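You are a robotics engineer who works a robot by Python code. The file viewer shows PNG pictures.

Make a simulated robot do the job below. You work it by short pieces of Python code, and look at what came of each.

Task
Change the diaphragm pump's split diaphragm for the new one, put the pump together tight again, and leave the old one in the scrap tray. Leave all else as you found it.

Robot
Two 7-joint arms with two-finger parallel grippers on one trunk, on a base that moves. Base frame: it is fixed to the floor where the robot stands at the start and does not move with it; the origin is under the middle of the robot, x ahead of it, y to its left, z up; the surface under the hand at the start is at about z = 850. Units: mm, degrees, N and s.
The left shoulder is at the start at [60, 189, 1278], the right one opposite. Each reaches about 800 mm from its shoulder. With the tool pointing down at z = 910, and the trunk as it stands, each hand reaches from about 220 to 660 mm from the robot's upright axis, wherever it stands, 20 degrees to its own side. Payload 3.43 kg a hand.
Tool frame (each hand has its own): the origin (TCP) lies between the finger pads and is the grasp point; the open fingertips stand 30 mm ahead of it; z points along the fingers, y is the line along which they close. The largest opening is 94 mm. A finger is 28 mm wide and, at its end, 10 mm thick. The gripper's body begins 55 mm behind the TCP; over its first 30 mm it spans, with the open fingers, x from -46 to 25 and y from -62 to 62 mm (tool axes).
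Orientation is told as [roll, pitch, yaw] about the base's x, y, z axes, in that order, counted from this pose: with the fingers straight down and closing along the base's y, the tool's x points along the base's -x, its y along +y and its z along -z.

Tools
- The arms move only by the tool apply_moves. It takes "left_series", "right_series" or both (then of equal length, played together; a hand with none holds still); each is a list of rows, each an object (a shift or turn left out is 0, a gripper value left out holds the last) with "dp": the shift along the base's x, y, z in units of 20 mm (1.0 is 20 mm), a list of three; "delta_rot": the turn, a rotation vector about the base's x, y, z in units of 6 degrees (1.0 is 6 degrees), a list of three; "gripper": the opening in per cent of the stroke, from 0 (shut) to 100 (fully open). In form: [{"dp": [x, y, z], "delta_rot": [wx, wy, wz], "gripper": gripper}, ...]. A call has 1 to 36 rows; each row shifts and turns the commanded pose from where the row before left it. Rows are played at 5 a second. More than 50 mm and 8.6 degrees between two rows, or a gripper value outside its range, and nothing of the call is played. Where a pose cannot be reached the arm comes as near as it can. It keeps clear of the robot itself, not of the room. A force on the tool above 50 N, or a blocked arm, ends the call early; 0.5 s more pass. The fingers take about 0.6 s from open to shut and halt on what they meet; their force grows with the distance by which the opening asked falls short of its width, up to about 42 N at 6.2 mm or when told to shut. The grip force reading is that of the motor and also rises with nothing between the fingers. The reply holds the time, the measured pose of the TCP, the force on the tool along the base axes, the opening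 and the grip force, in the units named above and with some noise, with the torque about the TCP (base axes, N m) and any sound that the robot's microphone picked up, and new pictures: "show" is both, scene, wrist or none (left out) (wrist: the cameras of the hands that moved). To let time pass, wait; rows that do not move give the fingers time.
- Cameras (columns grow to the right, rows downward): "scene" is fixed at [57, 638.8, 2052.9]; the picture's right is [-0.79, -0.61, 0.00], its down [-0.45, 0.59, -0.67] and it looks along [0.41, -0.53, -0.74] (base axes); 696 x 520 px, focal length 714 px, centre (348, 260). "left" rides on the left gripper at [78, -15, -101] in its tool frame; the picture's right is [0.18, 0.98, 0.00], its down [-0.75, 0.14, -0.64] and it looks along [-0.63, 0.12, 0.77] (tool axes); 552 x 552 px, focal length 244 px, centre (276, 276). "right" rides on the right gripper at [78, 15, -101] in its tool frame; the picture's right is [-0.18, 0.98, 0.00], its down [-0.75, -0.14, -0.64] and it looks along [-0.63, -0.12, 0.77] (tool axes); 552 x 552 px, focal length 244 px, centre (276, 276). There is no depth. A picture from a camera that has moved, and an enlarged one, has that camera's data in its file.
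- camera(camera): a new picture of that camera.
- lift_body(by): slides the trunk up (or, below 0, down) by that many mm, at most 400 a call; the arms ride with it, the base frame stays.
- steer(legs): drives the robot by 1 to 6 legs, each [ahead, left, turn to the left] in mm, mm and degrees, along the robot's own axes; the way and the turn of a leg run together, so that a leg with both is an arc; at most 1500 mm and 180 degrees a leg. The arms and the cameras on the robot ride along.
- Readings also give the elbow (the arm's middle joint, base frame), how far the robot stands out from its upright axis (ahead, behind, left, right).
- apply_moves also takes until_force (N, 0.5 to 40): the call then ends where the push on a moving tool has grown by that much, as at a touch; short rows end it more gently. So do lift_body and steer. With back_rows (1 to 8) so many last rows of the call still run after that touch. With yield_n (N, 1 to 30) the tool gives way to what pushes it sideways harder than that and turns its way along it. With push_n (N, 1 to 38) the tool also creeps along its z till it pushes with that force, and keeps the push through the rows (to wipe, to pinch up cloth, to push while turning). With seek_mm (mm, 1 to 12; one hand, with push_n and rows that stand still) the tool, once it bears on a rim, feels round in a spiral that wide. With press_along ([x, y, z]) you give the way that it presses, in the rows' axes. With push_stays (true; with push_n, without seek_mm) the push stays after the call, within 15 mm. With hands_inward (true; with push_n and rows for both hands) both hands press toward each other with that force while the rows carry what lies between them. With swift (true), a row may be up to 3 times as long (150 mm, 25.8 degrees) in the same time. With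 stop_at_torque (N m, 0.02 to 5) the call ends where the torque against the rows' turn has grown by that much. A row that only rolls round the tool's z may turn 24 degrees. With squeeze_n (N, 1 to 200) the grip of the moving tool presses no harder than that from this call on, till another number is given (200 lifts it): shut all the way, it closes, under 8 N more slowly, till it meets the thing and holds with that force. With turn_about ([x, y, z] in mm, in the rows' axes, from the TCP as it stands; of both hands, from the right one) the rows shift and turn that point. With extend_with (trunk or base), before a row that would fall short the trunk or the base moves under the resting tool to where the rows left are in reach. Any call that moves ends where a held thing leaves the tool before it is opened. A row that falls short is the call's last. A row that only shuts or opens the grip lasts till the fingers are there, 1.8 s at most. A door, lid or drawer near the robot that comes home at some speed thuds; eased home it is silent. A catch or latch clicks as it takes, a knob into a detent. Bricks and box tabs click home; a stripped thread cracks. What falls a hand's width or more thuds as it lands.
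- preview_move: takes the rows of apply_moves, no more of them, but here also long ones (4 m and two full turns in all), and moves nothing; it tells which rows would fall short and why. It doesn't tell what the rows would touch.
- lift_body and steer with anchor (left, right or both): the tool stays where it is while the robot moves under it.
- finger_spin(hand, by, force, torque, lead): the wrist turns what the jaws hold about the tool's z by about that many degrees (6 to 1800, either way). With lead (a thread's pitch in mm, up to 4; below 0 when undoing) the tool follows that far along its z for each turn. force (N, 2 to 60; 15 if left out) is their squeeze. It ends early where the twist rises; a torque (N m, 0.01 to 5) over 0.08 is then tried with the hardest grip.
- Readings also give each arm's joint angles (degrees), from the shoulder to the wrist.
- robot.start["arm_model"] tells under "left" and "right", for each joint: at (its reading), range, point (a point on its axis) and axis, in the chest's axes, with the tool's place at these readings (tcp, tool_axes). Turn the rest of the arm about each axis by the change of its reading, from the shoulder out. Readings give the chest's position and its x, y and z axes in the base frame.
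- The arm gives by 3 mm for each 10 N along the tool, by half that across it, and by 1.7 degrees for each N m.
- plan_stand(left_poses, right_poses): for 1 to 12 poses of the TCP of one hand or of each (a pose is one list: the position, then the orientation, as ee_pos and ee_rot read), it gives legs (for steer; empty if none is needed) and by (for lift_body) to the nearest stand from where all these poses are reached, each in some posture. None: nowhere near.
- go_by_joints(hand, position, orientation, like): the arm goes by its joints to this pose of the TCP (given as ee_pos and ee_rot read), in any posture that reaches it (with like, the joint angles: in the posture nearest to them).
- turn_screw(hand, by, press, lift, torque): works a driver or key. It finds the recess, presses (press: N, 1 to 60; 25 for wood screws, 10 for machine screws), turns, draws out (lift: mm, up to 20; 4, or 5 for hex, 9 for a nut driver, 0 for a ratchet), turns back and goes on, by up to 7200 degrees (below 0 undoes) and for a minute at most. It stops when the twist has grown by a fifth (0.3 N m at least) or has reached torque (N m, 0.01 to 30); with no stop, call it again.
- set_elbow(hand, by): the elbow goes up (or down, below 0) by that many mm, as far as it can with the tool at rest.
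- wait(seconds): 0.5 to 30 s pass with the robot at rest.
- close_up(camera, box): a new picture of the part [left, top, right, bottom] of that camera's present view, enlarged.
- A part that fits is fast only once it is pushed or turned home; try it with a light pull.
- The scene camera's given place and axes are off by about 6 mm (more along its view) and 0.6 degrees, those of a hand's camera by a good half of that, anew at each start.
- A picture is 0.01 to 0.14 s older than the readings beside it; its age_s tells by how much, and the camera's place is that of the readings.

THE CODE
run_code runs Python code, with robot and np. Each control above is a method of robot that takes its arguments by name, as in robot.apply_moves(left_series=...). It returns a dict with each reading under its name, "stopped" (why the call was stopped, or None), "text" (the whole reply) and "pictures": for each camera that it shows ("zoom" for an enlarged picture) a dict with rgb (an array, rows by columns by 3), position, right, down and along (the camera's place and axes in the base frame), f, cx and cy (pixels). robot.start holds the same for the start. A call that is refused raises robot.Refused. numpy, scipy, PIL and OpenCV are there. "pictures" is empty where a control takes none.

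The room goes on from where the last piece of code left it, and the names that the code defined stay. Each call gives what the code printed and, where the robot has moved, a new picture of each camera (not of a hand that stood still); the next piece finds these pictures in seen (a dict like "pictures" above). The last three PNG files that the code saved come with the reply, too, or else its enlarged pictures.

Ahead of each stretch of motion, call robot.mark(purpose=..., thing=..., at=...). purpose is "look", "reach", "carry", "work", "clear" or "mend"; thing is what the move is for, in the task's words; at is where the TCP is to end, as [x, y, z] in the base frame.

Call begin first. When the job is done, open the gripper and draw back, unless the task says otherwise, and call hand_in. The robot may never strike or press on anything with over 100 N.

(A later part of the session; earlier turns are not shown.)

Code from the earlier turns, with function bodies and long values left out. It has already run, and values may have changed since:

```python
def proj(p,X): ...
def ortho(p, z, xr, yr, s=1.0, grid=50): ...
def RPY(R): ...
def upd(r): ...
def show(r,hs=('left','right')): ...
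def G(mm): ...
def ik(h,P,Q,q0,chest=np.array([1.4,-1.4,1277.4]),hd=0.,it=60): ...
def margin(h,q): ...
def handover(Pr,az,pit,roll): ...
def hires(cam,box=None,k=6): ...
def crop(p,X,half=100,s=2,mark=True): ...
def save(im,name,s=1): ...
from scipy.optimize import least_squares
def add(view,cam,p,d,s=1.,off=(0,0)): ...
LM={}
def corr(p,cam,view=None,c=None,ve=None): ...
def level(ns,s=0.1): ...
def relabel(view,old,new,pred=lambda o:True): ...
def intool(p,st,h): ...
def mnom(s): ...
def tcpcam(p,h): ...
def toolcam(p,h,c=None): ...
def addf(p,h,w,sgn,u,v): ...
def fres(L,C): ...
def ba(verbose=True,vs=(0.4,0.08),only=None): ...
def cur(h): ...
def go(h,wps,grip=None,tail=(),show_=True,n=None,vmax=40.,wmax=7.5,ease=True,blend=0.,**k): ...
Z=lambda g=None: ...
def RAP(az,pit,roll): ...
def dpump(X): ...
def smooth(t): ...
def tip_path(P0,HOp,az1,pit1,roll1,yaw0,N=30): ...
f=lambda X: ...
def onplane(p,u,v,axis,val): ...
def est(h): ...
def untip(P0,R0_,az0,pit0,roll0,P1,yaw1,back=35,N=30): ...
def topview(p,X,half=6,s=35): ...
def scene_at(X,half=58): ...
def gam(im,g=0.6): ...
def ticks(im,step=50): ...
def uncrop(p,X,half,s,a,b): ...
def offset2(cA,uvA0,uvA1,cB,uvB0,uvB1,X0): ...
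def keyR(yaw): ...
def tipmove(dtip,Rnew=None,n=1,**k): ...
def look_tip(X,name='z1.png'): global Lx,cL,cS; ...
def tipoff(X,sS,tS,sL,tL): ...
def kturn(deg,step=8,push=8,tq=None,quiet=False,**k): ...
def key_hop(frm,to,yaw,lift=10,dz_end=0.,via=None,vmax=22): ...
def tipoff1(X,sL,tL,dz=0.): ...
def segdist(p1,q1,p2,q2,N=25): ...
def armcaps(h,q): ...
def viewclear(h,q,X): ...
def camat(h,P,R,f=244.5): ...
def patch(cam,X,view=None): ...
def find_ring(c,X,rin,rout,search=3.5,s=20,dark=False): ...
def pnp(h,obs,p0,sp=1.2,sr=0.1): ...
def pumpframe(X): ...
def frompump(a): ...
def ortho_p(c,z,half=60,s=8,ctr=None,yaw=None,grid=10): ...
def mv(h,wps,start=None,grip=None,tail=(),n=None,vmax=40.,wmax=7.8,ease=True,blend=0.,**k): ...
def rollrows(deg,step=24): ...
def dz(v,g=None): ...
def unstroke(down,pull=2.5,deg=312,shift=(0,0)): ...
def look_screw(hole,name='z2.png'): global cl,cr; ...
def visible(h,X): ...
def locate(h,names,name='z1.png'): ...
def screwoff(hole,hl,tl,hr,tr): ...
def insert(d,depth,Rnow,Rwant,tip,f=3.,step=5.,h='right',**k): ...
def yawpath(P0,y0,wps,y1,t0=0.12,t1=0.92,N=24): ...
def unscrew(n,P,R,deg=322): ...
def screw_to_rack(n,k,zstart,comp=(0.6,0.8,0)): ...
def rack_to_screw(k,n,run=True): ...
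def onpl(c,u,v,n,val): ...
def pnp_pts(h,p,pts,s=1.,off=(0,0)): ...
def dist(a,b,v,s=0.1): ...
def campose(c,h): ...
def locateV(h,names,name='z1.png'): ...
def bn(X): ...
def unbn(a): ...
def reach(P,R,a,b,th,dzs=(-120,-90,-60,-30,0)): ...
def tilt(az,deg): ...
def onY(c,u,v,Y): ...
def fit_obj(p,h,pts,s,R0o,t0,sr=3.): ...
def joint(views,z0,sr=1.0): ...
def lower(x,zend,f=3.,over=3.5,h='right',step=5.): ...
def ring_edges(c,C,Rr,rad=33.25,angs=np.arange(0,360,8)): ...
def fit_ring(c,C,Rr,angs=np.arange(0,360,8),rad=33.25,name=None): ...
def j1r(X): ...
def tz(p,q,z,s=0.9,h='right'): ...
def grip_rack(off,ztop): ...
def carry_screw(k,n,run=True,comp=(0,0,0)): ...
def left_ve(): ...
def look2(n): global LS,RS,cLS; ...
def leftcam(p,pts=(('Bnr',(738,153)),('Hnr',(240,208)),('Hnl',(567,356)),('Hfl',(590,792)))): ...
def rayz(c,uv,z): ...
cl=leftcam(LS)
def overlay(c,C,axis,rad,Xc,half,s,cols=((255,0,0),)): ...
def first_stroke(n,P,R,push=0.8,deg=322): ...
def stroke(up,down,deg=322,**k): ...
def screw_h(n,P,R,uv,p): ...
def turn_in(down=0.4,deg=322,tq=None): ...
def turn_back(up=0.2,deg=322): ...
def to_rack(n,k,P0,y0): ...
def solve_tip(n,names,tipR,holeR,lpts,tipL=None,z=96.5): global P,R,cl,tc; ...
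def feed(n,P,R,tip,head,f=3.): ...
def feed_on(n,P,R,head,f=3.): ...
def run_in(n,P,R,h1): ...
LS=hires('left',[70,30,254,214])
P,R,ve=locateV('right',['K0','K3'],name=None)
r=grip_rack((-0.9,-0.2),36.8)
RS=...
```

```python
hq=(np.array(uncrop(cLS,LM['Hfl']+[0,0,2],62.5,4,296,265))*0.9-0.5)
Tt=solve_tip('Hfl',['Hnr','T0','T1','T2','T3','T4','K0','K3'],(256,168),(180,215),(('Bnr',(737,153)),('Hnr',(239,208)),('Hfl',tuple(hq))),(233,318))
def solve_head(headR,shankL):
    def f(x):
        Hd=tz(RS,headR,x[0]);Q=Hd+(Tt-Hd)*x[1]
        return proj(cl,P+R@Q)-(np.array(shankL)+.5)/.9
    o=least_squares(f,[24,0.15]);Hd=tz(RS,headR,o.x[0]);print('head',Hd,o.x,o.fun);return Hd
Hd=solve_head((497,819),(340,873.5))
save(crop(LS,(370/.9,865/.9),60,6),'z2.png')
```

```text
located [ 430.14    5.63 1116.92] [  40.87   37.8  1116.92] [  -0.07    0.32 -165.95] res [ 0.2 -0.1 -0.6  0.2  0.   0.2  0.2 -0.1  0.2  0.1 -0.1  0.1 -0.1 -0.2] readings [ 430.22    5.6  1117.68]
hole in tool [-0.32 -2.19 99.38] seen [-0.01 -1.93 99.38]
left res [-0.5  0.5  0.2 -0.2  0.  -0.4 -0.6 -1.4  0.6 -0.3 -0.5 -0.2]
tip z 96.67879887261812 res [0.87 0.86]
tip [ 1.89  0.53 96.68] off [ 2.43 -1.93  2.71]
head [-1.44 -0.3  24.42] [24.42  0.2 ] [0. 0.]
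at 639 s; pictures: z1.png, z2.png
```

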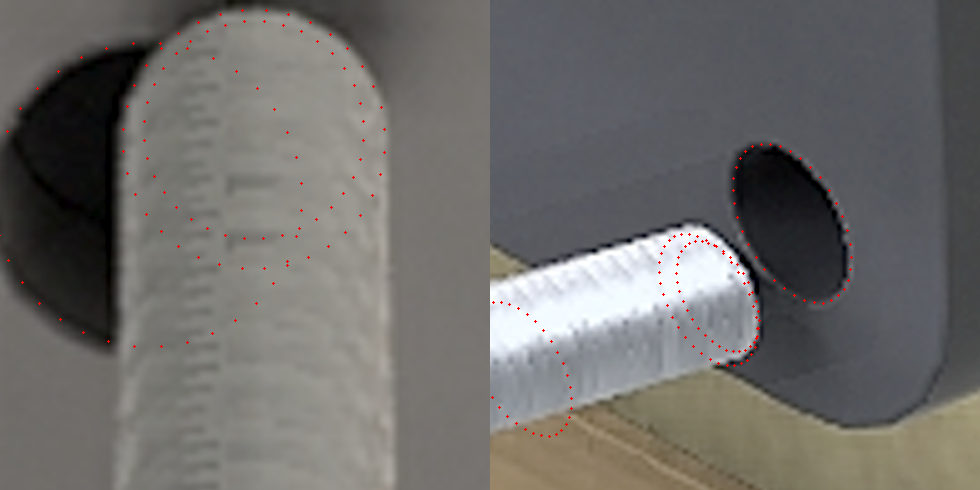

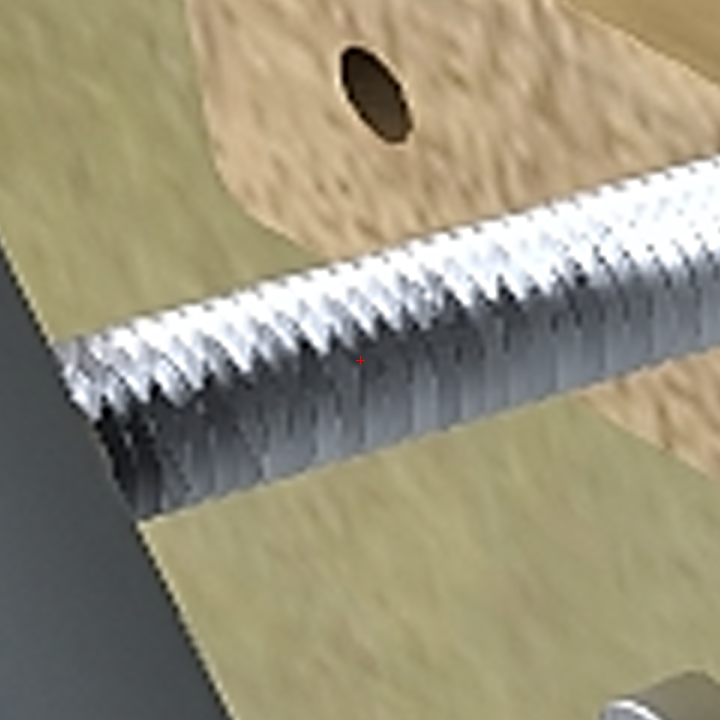

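```python
Hd=tz(RS,(497,819),24.0)
r,wfix=feed('Hfl',P,R,Tt+[-0.1,0,0.2],Hd+[0,0,0.8])
RS=hires('right',[184,138,368,322]);save(RS,'z1.png',0.9)
P,R,ve=locateV('right',['Hnr','T0','T1','T2','T3','T4','K0','K3'],name='z2.png')
print('hole in tool',R.T@(LM['Hfl']-P),R.T@(LM['Hfl']+[0,0,9]-P))
```

```text
tip off [ 2.33 -1.96  2.51] tilt fix [-0.12  2.73  0.  ]
t 643.3 stopped: stopped in row 20 (right hand): the force on the tool changed by as much as was asked; the commanded pose now lies on the row's line, as far along as the tool got
  right [432.1, 8.5, 1052.3] [-1.0, -2.3, -165.9] F [1.3, 1.7, -0.7] T [0.02, -0.02, -0.03] w 7.3 gf 41.9 j [-32.1, 29.2, 30.1, 87.6, 2.9, 34.9, -164.4]
expected end z 1052.130834950981 rows 20
located [ 432.4     9.24 1052.86] [  42.28   41.82 1052.86] [  -0.84   -2.28 -165.97] res [-1.5  0.2  1.1  0.4  1.   0.3  0.6 -0.3 -0.2 -0.2 -0.9 -0.6] readings [ 431.11    7.98 1052.13]
hole in tool [-1.43  1.18 35.39] [-1.78  1.04 26.4 ]
at 643 s; pictures: scene, right, z1.png, z2.png
```

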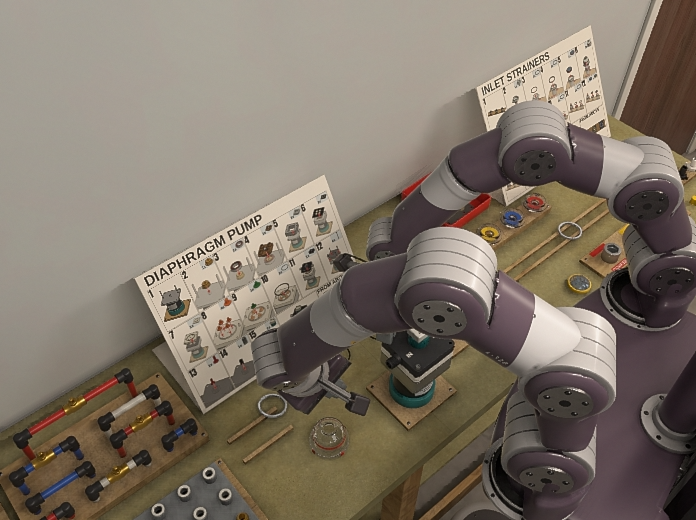

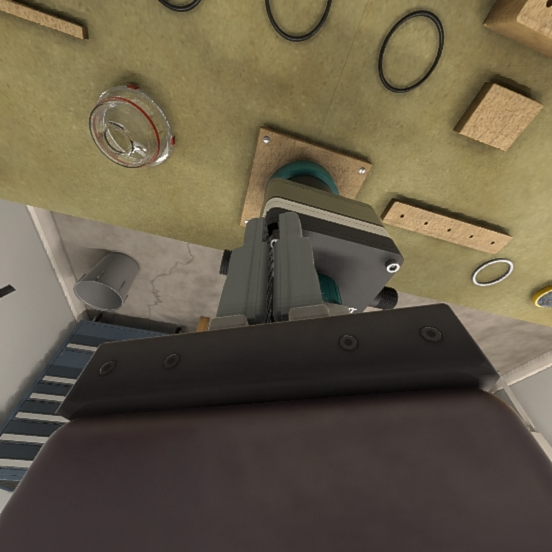

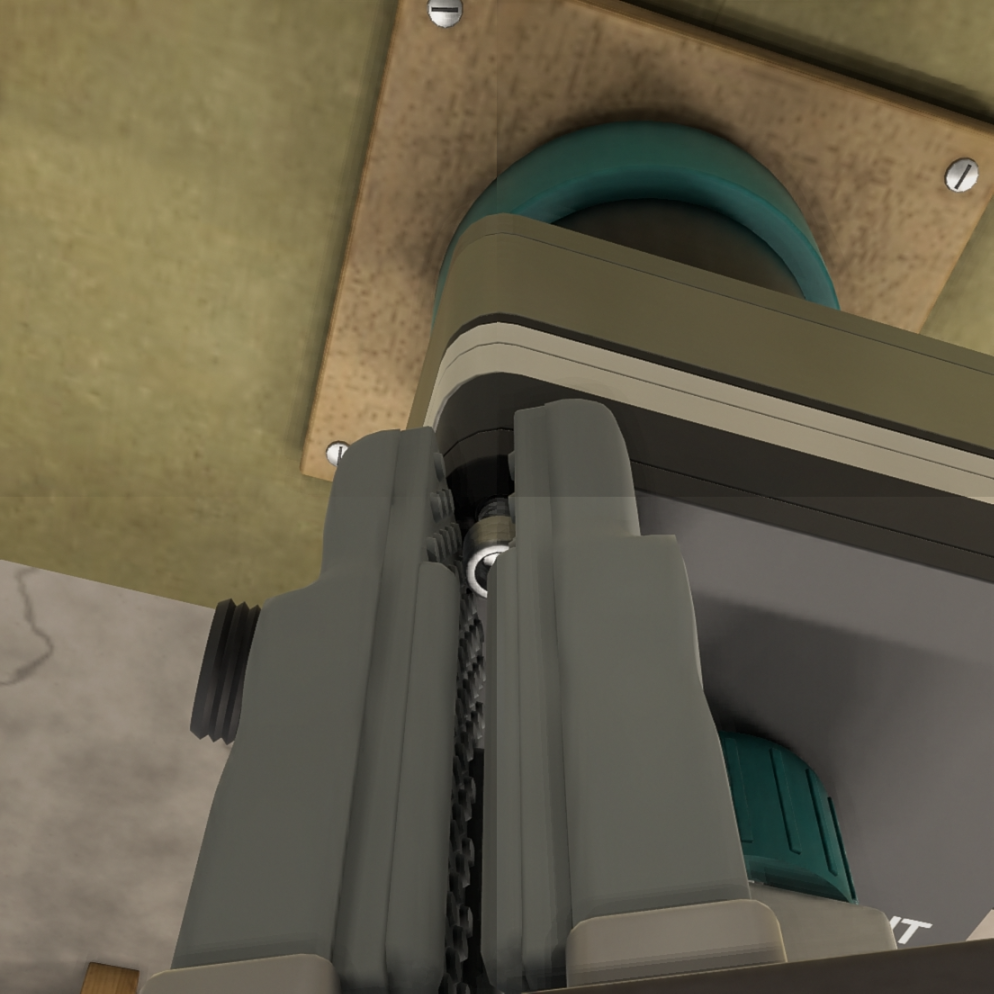

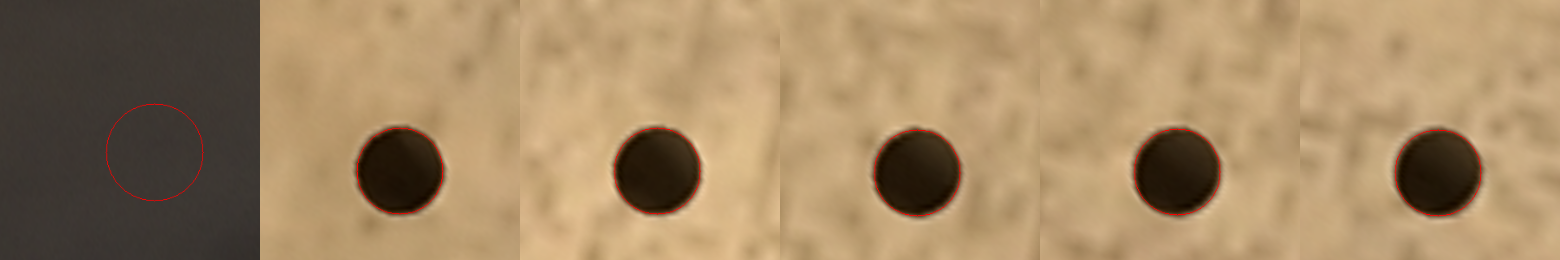

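```python
P,R,ve=locateV('right',['T0','T1','T2','T3','T4'],name=None)
print('hole in tool',R.T@(LM['Hfl']+[0,0,9]-P),tz(RS,(497,572),25))
P=LM['Hfl']+[0,0,9]-R@np.array([-1.5,0.2,25.6])
r=first_stroke('Hfl',P,R)
F=np.array(r['right_force'])
if not r['stopped']:
    rows=[{'dp':[F[0]*0.07/20,F[1]*0.07/20,-0.2/20],'gripper':G(15)}]+rollrows(322)+[Z()]
    r=upd(robot.apply_moves(right_series=rows));show(r,('right',))
    RS=hires('right',[184,138,368,322])
    P,R,ve=locateV('right',['T0','T1','T2','T3','T4'],name=None)
    print('hole in tool',R.T@(LM['Hfl']-P))
    save(gam(crop(toolcam(RS,'right'),np.array([0,0,28.]),80,5,mark=False),0.6),'z1.png')
```

```text
located [ 432.      7.8  1051.76] [  42.21   40.34 1051.76] [  -0.96   -2.37 -165.95] res [-0.6 -0.2  0.1  0.   0.3 -0.2  0.2  0.1  0.1  0.1] readings [ 431.11    7.98 1052.13]
hole in tool [-1.06 -0.22 25.29] [-1.98 -0.4  25.  ]
t 646.8 stopped: None
  right [431.1, 9.7, 1052.1] [0.2, 0.0, -128.0] F [-1.8, 3.8, -1.5] T [0.1, 0.04, -0.03] w 7.1 gf 42.3 j [-33.2, 27.8, 31.4, 89.0, -0.2, 31.7, 161.5]
t 650.7 stopped: None
  right [431.2, 9.5, 1052.3] [0.3, 0.2, -165.9] F [0.4, -0.2, 0.8] T [-0.01, -0.02, -0.04] w 14.8 gf 0.0 j [-33.3, 27.8, 31.5, 88.8, -0.5, 31.9, -160.5]
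located [ 429.99    8.28 1050.7 ] [  40.14   40.37 1050.7 ] [   0.25    0.01 -165.82] res [-0.6 -0.3  0.1 -0.   0.3 -0.2  0.3  0.2 -0.1  0.3] readings [ 430.27    9.01 1051.  ]
hole in tool [-0.27  0.17 33.16]
at 651 s; pictures: scene, right, z1.png
```

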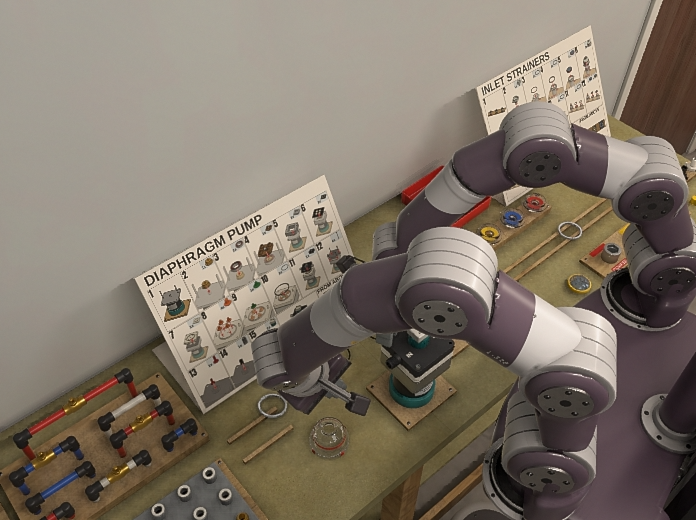

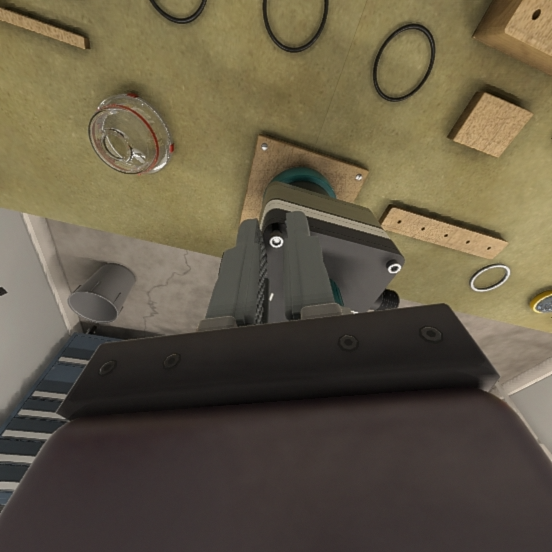

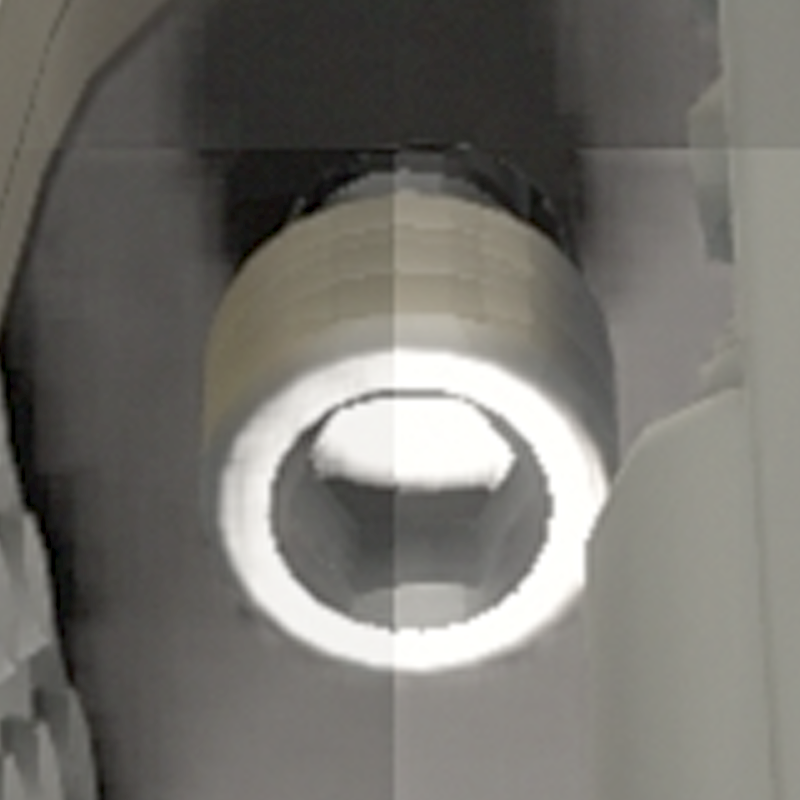

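```python
tc=toolcam(RS,'right')
h1=screw_h('Hfl',P,R,np.array(uncrop(tc,np.array([0,0,28.]),80,5,412,510)),RS)
r=run_in('Hfl',P,R,8.65)
```

```text
head top over the pump head [8.87] res [-0.  0.] in tool [-0.27  0.21 24.29]
free strokes 4 net 0.3200643379969733
t 654.6 stopped: None
  right [430.0, 9.4, 1051.1] [0.1, 0.1, -128.1] F [-0.8, 3.7, -0.2] T [0.09, 0.02, -0.01] w 7.1 gf 42.5 j [-33.2, 27.5, 31.9, 88.9, -0.3, 31.4, 161.4]
t 662.2 stopped: None
  right [429.8, 9.1, 1050.9] [0.2, -0.1, -128.1] F [-1.7, 3.2, 0.1] T [0.11, -0.02, 0.03] w 6.5 gf 42.3 j [-33.1, 27.6, 32.0, 88.7, -0.1, 31.7, 161.2]
t 669.7 stopped: None
  right [429.8, 9.0, 1051.2] [0.0, 0.0, -128.2] F [-2.6, 2.1, 0.6] T [0.0, 0.06, -0.03] w 7.0 gf 41.6 j [-33.0, 27.5, 32.1, 88.5, 0.2, 31.8, 161.2]
t 677.6 stopped: None
  right [429.5, 9.1, 1049.6] [-0.2, -0.1, -128.2] F [-1.1, 2.7, 0.1] T [0.07, -0.02, 0.02] w 7.3 gf 42.3 j [-33.0, 27.6, 32.0, 88.8, 0.3, 31.6, 160.9]
t 684.8 stopped: stopped in row 14 (right hand): the torque grew by the amount asked; the commanded pose is now the measured one
  right [430.0, 9.6, 1050.6] [-0.3, 0.0, -50.1] F [0.7, -0.2, 0.2] T [0.02, -0.03, -0.01] w 6.5 gf 42.2 j [-33.2, 27.6, 31.9, 88.5, 0.0, 32.1, 83.4]
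at 685 s; pictures: scene, right
```

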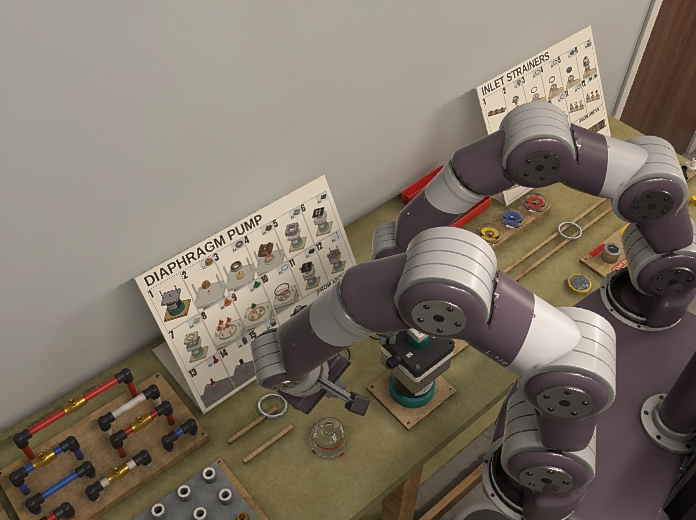

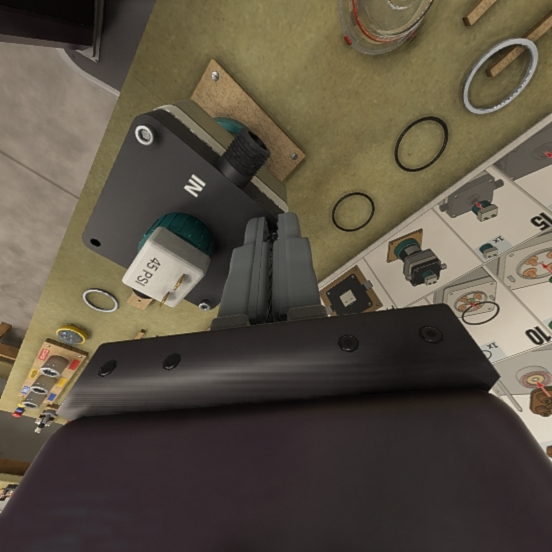

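```python
robot.mark(purpose='clear',thing='head screw fl',at=(LM['Hfl']+[0,0,50]).tolist())
r=upd(robot.apply_moves(right_series=[Z(G(16))]))
r=to_rack('Hfl','K1',np.array([430.0,8.2,1049.3]),-50.1)
RS=hires('right',[184,138,368,322]);save(RS,'z1.png',0.9)
P,R,ve=locateV('right',['K0','K2','K3'],name=None);print(R.T@(LM['K1']-P))
```

```text
clear [7, 14, 24, 32, 48, 69, 89, 107, 127, 145, 151, 153]
14 every row is in reach
t 689.1 stopped: None
  right [541.0, -205.7, 964.6] [-0.2, 0.3, -12.2] F [-0.6, -0.2, -0.7] T [-0.04, -0.01, 0.01] w 16.0 gf 0.0 j [-0.8, 47.4, 29.6, 72.2, -0.5, 30.9, 13.5]
located [ 541.69 -205.89  964.88] [ 195.97 -144.2   964.88] [ -0.25   0.19 -12.17] res [ 0.2  0.3  0.2  0.1 -0.4 -0.2] readings [ 540.97 -205.71  963.89]
[-0.5   0.77 74.96]
at 689 s; pictures: scene, right, z1.png
```

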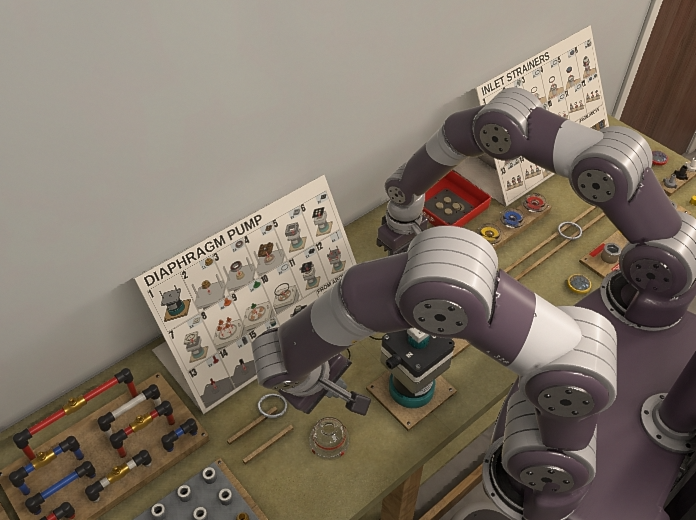

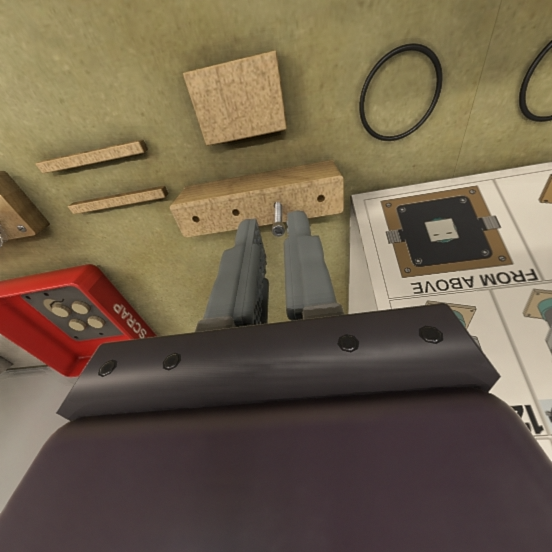

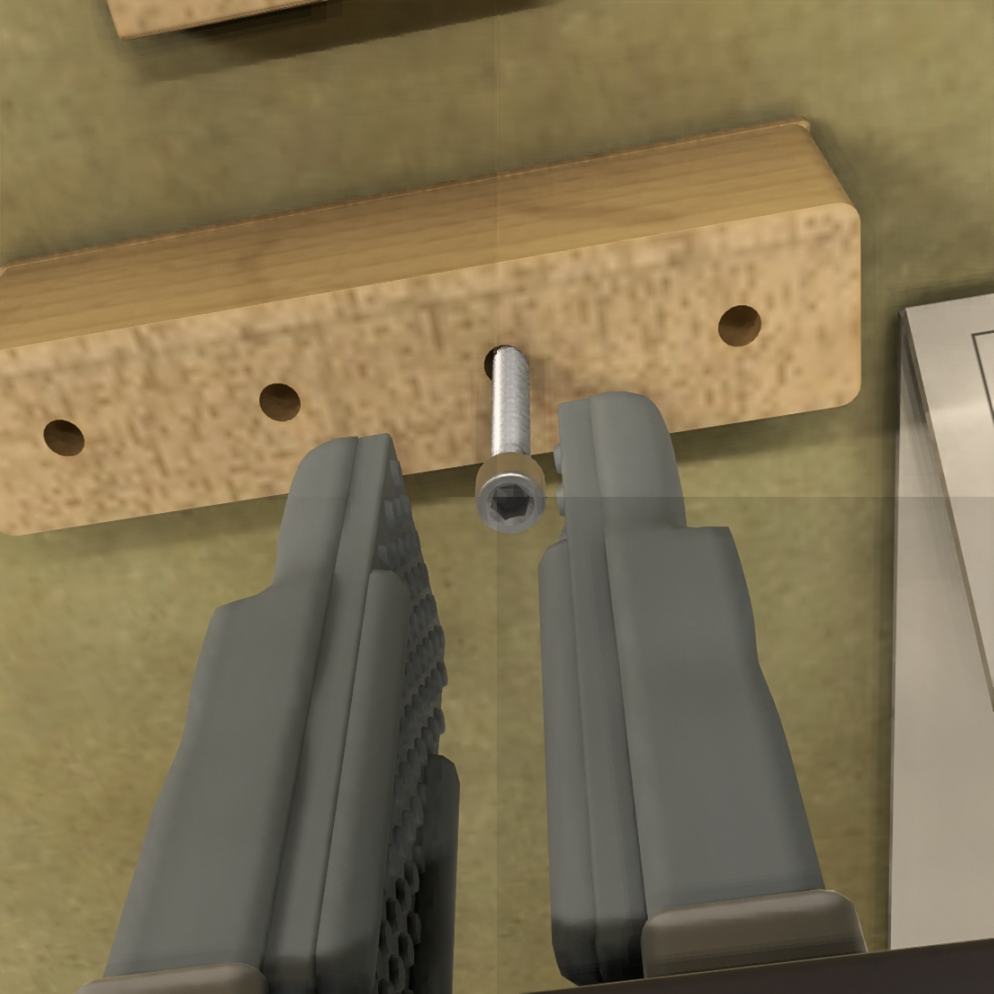

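```python
print(tz(RS,(511,501),36.5))
r=grip_rack((-0.2,1.2),37.6)
if 6<r['right_width']<9:
    y1=carry_screw('K1','Hnr',comp=np.array([-0.3,-1.2,1.6]))
    if y1 is not None:
        RS=hires('right',[184,92,368,276]);save(RS,'z1.png',0.9)
        look2('Hnr')
        print(robot.preview_move(right_series=[dz(-67)]+rollrows(-322))['text'])
```

```text
[-0.07  1.55 36.5 ]
t 690.6 stopped: None
  right [542.5, -204.3, 952.0] [-0.5, 0.2, -12.2] F [0.2, -0.4, 1.0] T [-0.06, 0.04, -0.01] w 7.1 gf 42.0 j [-1.1, 49.5, 29.7, 71.0, -0.8, 30.1, 14.0]
tip clear [178, 178, 178, 178, 173, 167, 158, 144, 131, 117, 104, 90, 77, 65, 50, 38, 31, 21, 21, 15, 6, 0]
24 every row is in reach
t 695.7 stopped: None
  right [333.1, -52.6, 1118.7] [-0.1, -0.2, -165.7] F [-0.2, 0.2, -0.4] T [0.0, 0.03, 0.0] w 7.1 gf 42.2 j [-33.3, 0.9, 35.5, 114.4, 0.4, 29.2, -161.3]
every row is in reach
at 696 s; pictures: scene, right, z1.png, z2.png, z3.png
```

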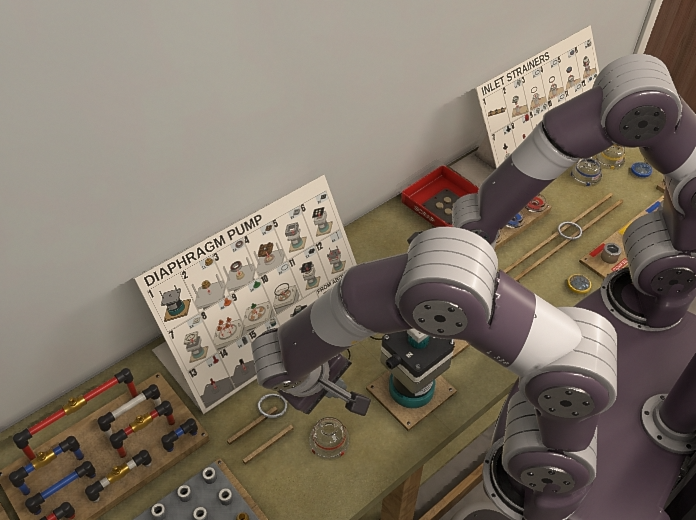

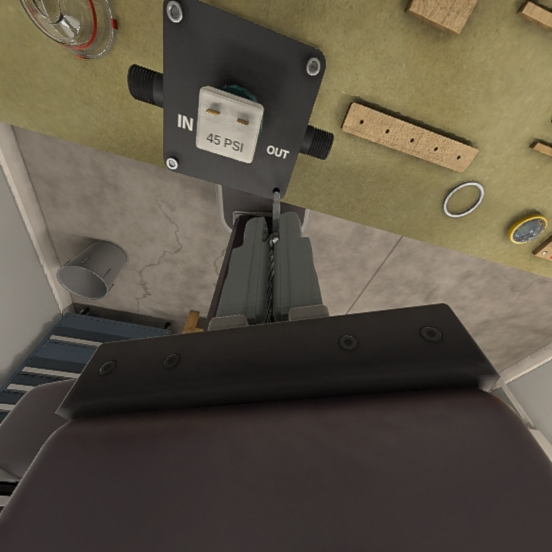

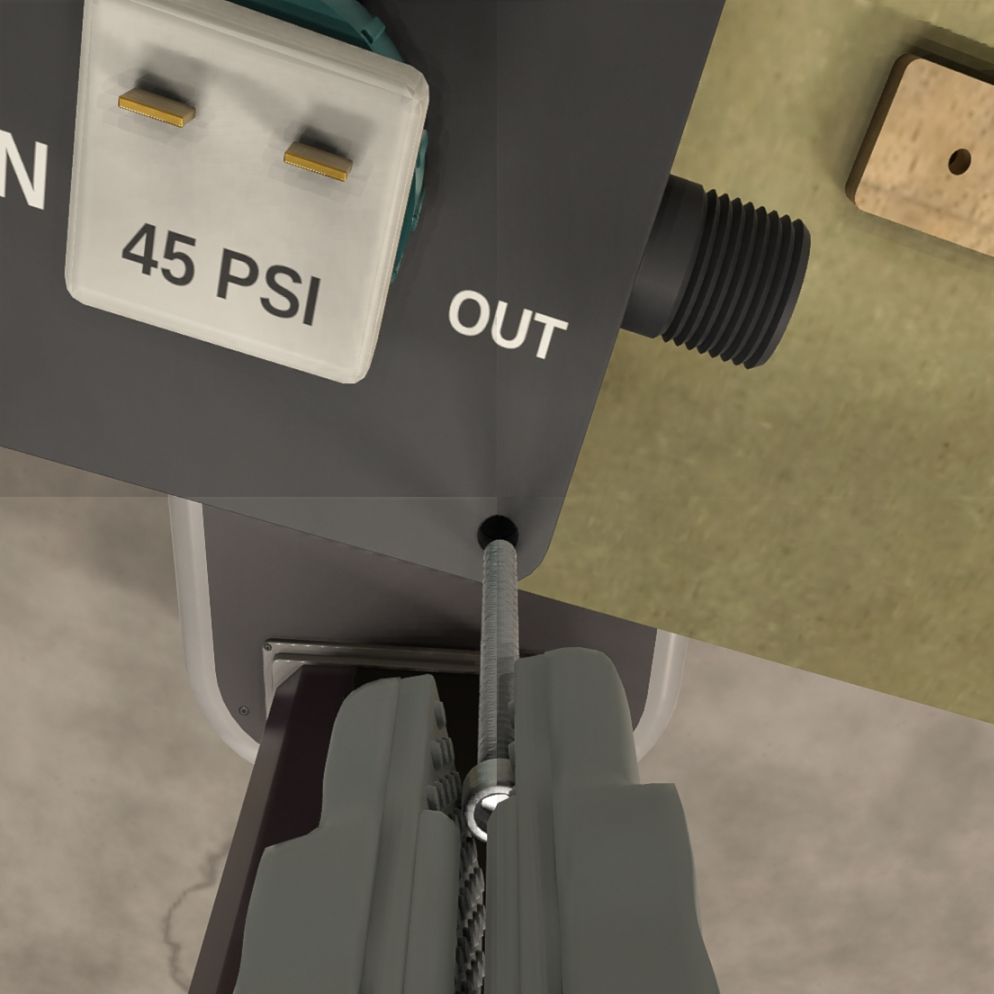

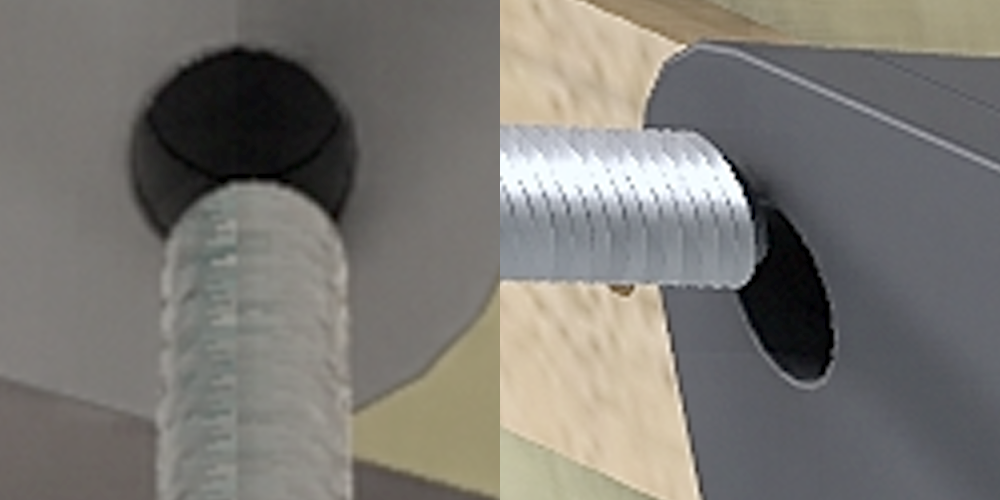

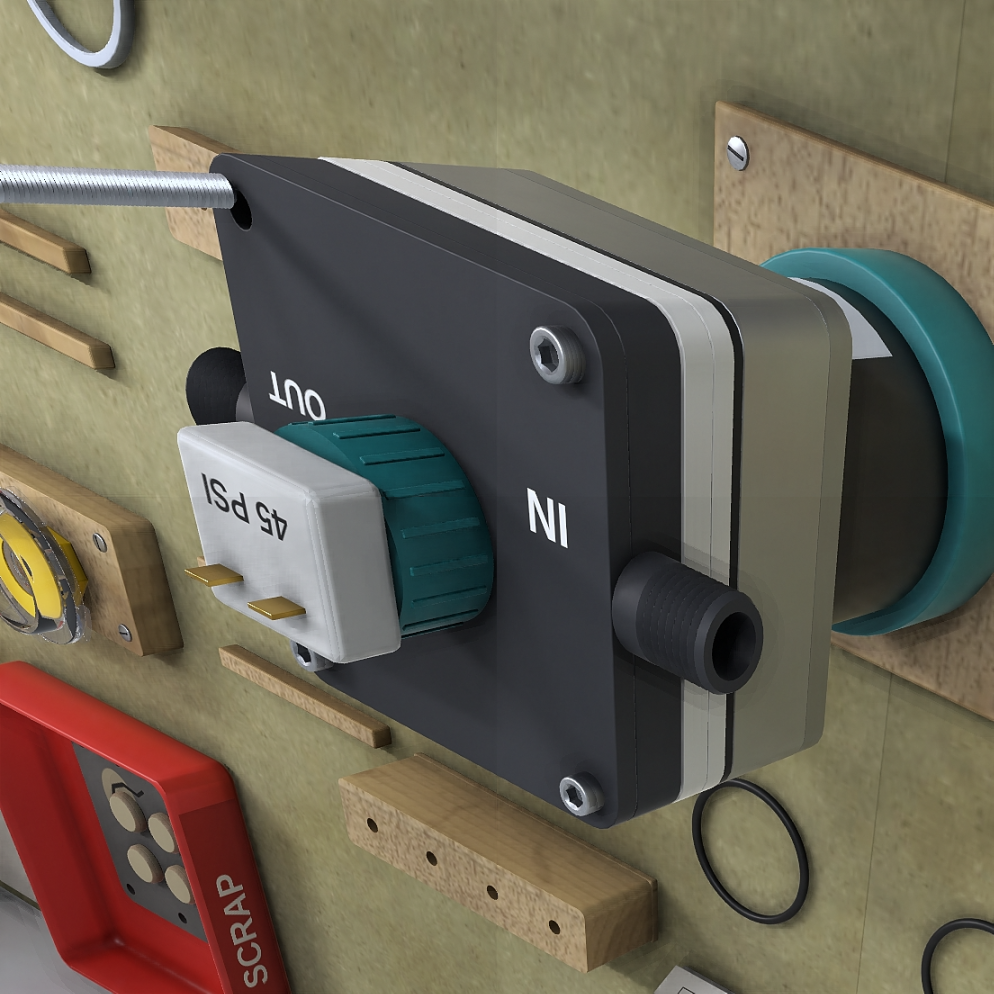

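```python
hq=(np.array(uncrop(cLS,LM['Hnr']+[0,0,2],62.5,4,285,293))*0.9-0.5)
Tt=solve_tip('Hnr',['T0','T1','T2','T3','T4'],(255,267),(244,157),(('Bnr',(738,153)),('Hnr',tuple(hq)),('Snl',(549,352)),('Sfl',(573,795))),(212,209))
Hd=tz(RS,(495,812),24.3);print(Hd)
def sockets(h,names,ve,name='z2.png'):
    ims=[]
    for n in names:
        X=LM[n];c=corr(patch(h,X),h,ve=ve)
        im=ortho(c,X[2],(X[0]-6,X[0]+6),(X[1]-6,X[1]+6),35,0);ims.append(gam(im,0.7))
    save(np.hstack(ims),name)
Pq,Rq,veq=locateV('right',['T0','T1','T2','T3','T4'],name=None)
sockets('right',['Sfr','Sfl','Snl'],veq)
```

```text
located [ 333.87  -52.71 1117.55] [ -40.31  -40.17 1117.55] [  -0.16   -0.2  -165.8 ] res [-0.1 -0.1  0.4  0.1  0.3 -0.3  0.   0.1 -0.6  0.2] readings [ 333.6   -52.66 1118.36]
hole in tool [  0.82   0.4  100.  ] seen [  1.     0.03 100.  ]
left res [-0.9  0.7  1.6 -2.9 -1.9  1.7  1.3  0.6  0.2 -0.4 -0.1  0.4 -0.5  1.1]
tip z 97.7397411278905 res [0.63 0.99]
tip [-1.17 -0.07 97.74] off [-2.12 -0.44  2.27]
[-0.46 -0.33 24.3 ]
located [ 333.87  -52.71 1117.55] [ -40.31  -40.17 1117.55] [  -0.16   -0.2  -165.8 ] res [-0.1 -0.1  0.4  0.1  0.3 -0.3  0.   0.1 -0.6  0.2] readings [ 333.6   -52.66 1118.36]
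at 696 s; pictures: z1.png, z2.png
```

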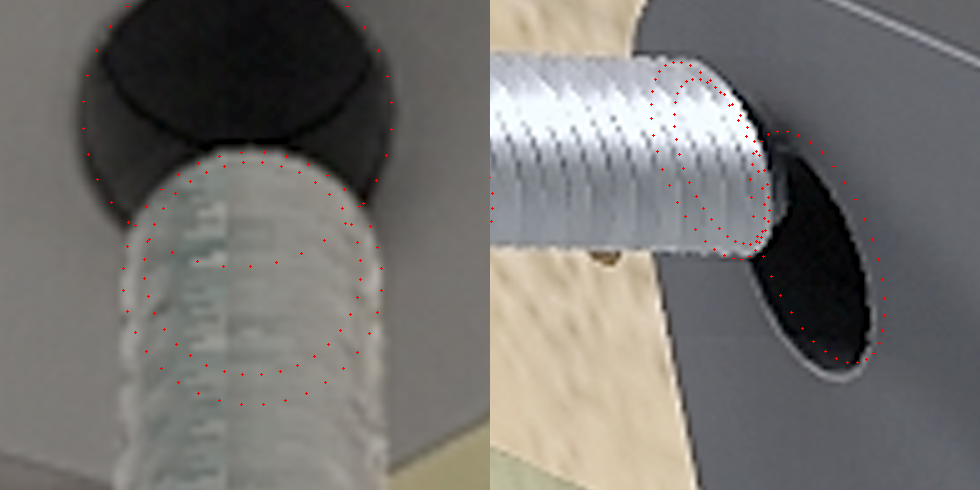

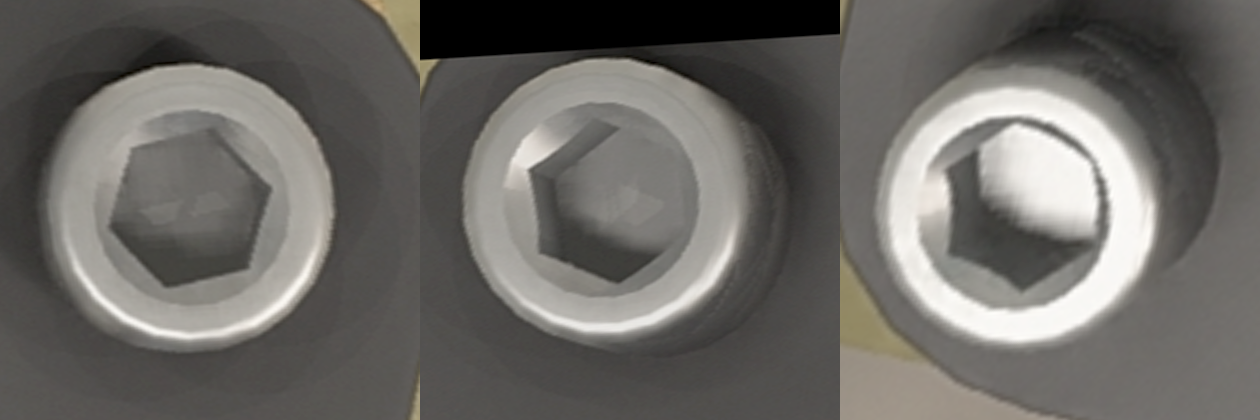

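```python
Tt=solve_tip('Hnr',['T0','T1','T2','T3','T4'],(255,267),(244,157),(('Bnr',(738,153)),('Hnr',tuple(hq)),('Hnr',tuple(hq)),('Hnr',tuple(hq))),(214,209))
HEX={'Sfr':-15.8,'Sfl':7.5,'Snl':1.6}
```

```text
located [ 333.87  -52.71 1117.55] [ -40.31  -40.17 1117.55] [  -0.16   -0.2  -165.8 ] res [-0.1 -0.1  0.4  0.1  0.3 -0.3  0.   0.1 -0.6  0.2] readings [ 333.6   -52.66 1118.36]
hole in tool [  0.82   0.4  100.  ] seen [  1.     0.03 100.  ]
left res [-0.6  1.   0.2 -0.3  0.2 -0.3  0.2 -0.3  0.3 -1.7  0.1 -0.7 -0.7  0.5]
tip z 98.30338956277943 res [1.21 1.9 ]
tip [-1.39 -0.11 98.3 ] off [-2.35 -0.46  1.71]
at 696 s; pictures: z1.png
```

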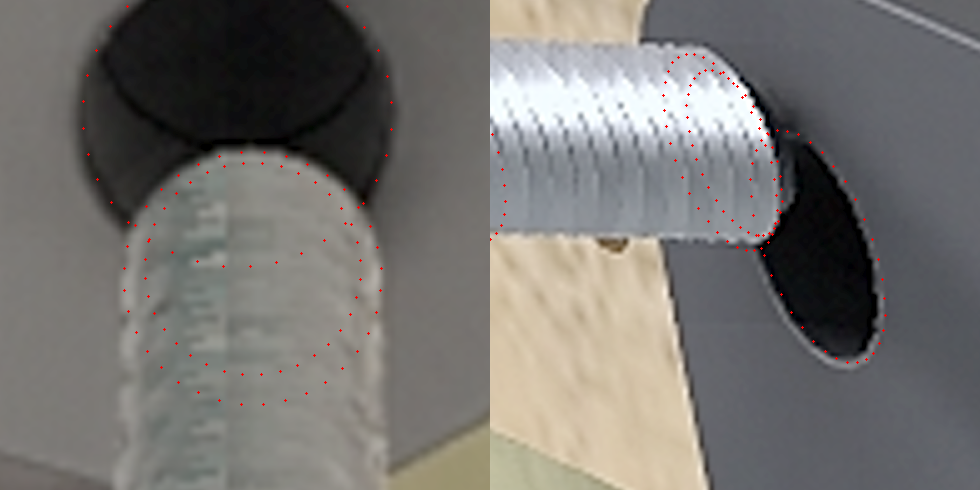

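```python
r,wfix=feed('Hnr',P,R,Tt+[0,0.0,-0.3],Hd+[-0.3,0,0.9])
RS=hires('right',[184,138,368,322]);save(RS,'z1.png',0.9)
P,R,ve=locateV('right',['T0','T1','T2','T3','T4'],name='z2.png')
print('hole in tool',R.T@(LM['Hnr']-P),R.T@(LM['Hnr']+[0,0,9]-P))
```

```text
tip off [-2.35 -0.46  2.01] tilt fix [ 0.18 -0.68  0.  ]
t 700.1 stopped: stopped in row 19 (right hand): the force on the tool changed by as much as was asked; the commanded pose now lies on the row's line, as far along as the tool got
  right [334.9, -51.1, 1052.5] [0.0, 0.6, -165.7] F [-1.3, -0.4, -1.4] T [0.0, 0.03, -0.02] w 7.1 gf 42.5 j [-33.6, 9.3, 42.1, 111.1, -0.7, 16.9, -159.9]
expected end z 1052.5415465028818 rows 20
located [ 335.04  -52.11 1052.35] [ -39.31  -39.34 1052.35] [  -0.03    0.66 -165.85] res [-0.5 -0.1  0.2 -0.1  0.3 -0.4  0.2  0.1 -0.3  0.3] readings [ 334.38  -51.8  1052.33]
hole in tool [-1.21  0.43 34.79] [-1.1   0.42 25.79]
at 700 s; pictures: scene, right, z1.png, z2.png
```

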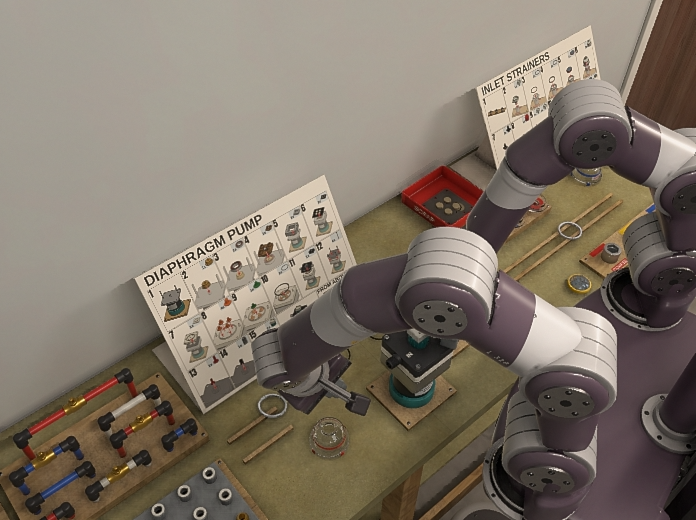

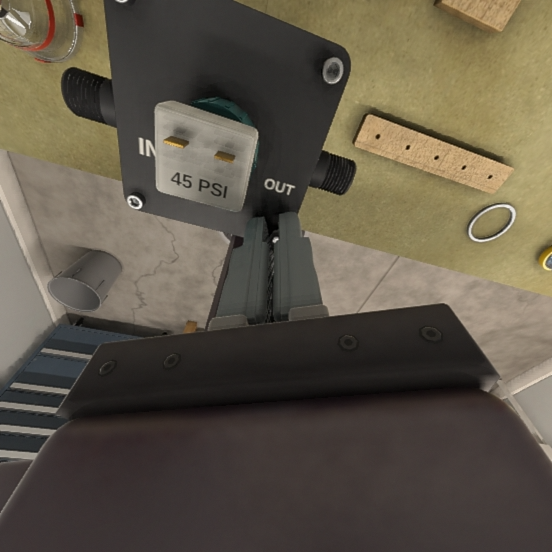

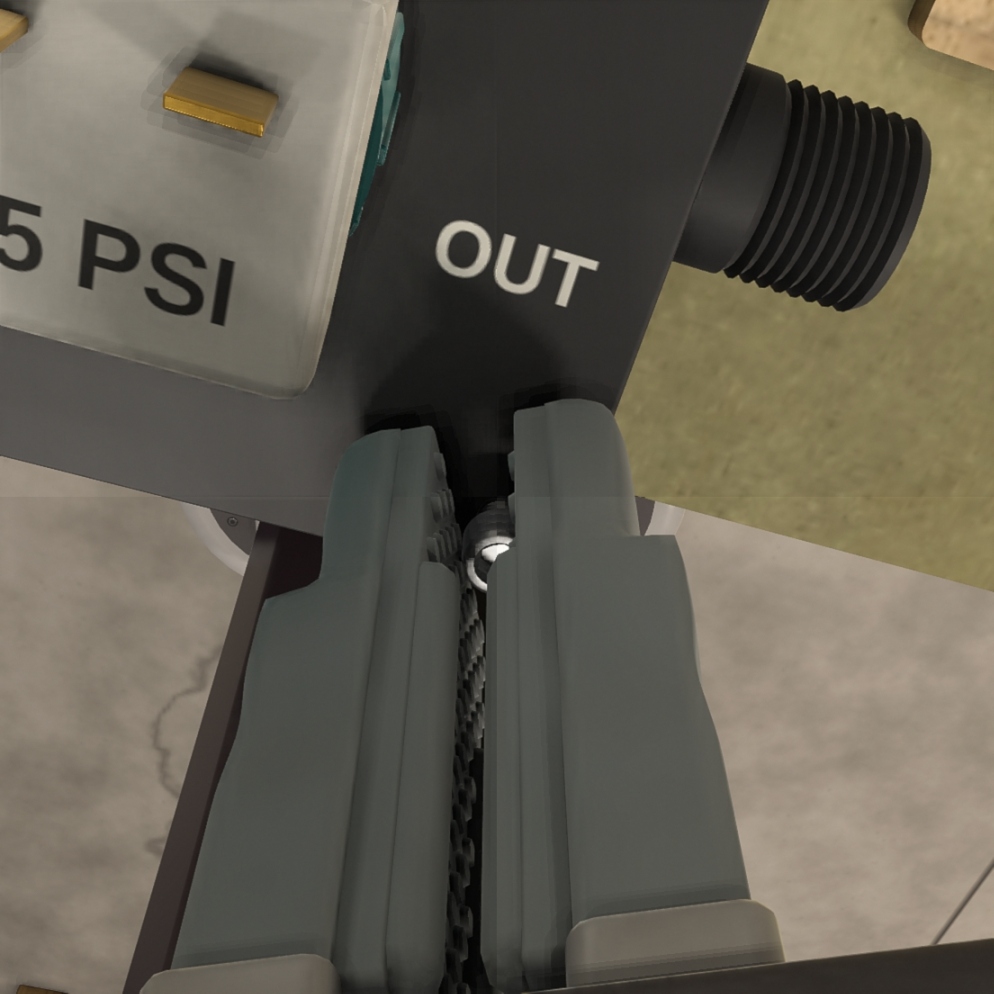

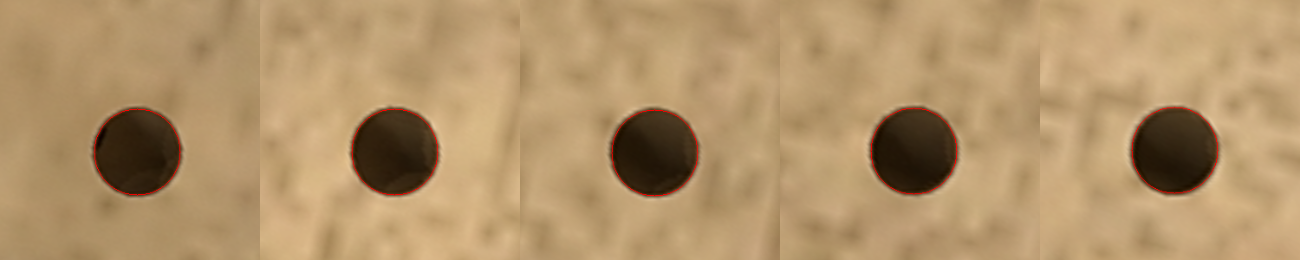

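```python
P=LM['Hnr']+[0,0,9]-R@np.array([-0.9,0.2,25.8])
r=first_stroke('Hnr',P,R)
F=np.array(r['right_force'])
if not r['stopped']:
    rows=[{'dp':[F[0]*0.07/20,F[1]*0.07/20,-0.2/20],'gripper':G(15)}]+rollrows(322)+[Z()]
    r=upd(robot.apply_moves(right_series=rows));show(r,('right',))
    RS=hires('right',[184,138,368,322])
    P,R,ve=locateV('right',['T0','T1','T2','T3','T4'],name=None)
    print('hole in tool',R.T@(LM['Hnr']-P))
    save(gam(crop(toolcam(RS,'right'),np.array([0,0,28.]),80,5,mark=False),0.6),'z1.png')
```

```text
t 703.4 stopped: None
  right [334.8, -52.6, 1050.8] [-0.3, 0.5, -127.8] F [-0.3, 2.2, 1.5] T [0.04, 0.03, -0.03] w 6.8 gf 42.3 j [-33.1, 10.1, 41.0, 111.7, 1.5, 16.7, 159.3]
t 707.1 stopped: None
  right [334.9, -52.8, 1050.6] [-0.1, -0.2, -165.7] F [1.0, 0.0, 0.3] T [0.0, -0.03, 0.01] w 14.8 gf 0.0 j [-33.4, 11.3, 39.5, 112.3, 0.0, 16.9, -160.9]
located [ 334.68  -52.07 1051.32] [ -39.66  -39.37 1051.32] [   0.04   -0.04 -165.69] res [-0.7  0.1 -0.   0.2  0.4 -0.4  0.2  0.2  0.  -0.1] readings [ 334.47  -52.77 1050.52]
hole in tool [-0.46  0.52 33.77]
at 707 s; pictures: scene, right, z1.png
```

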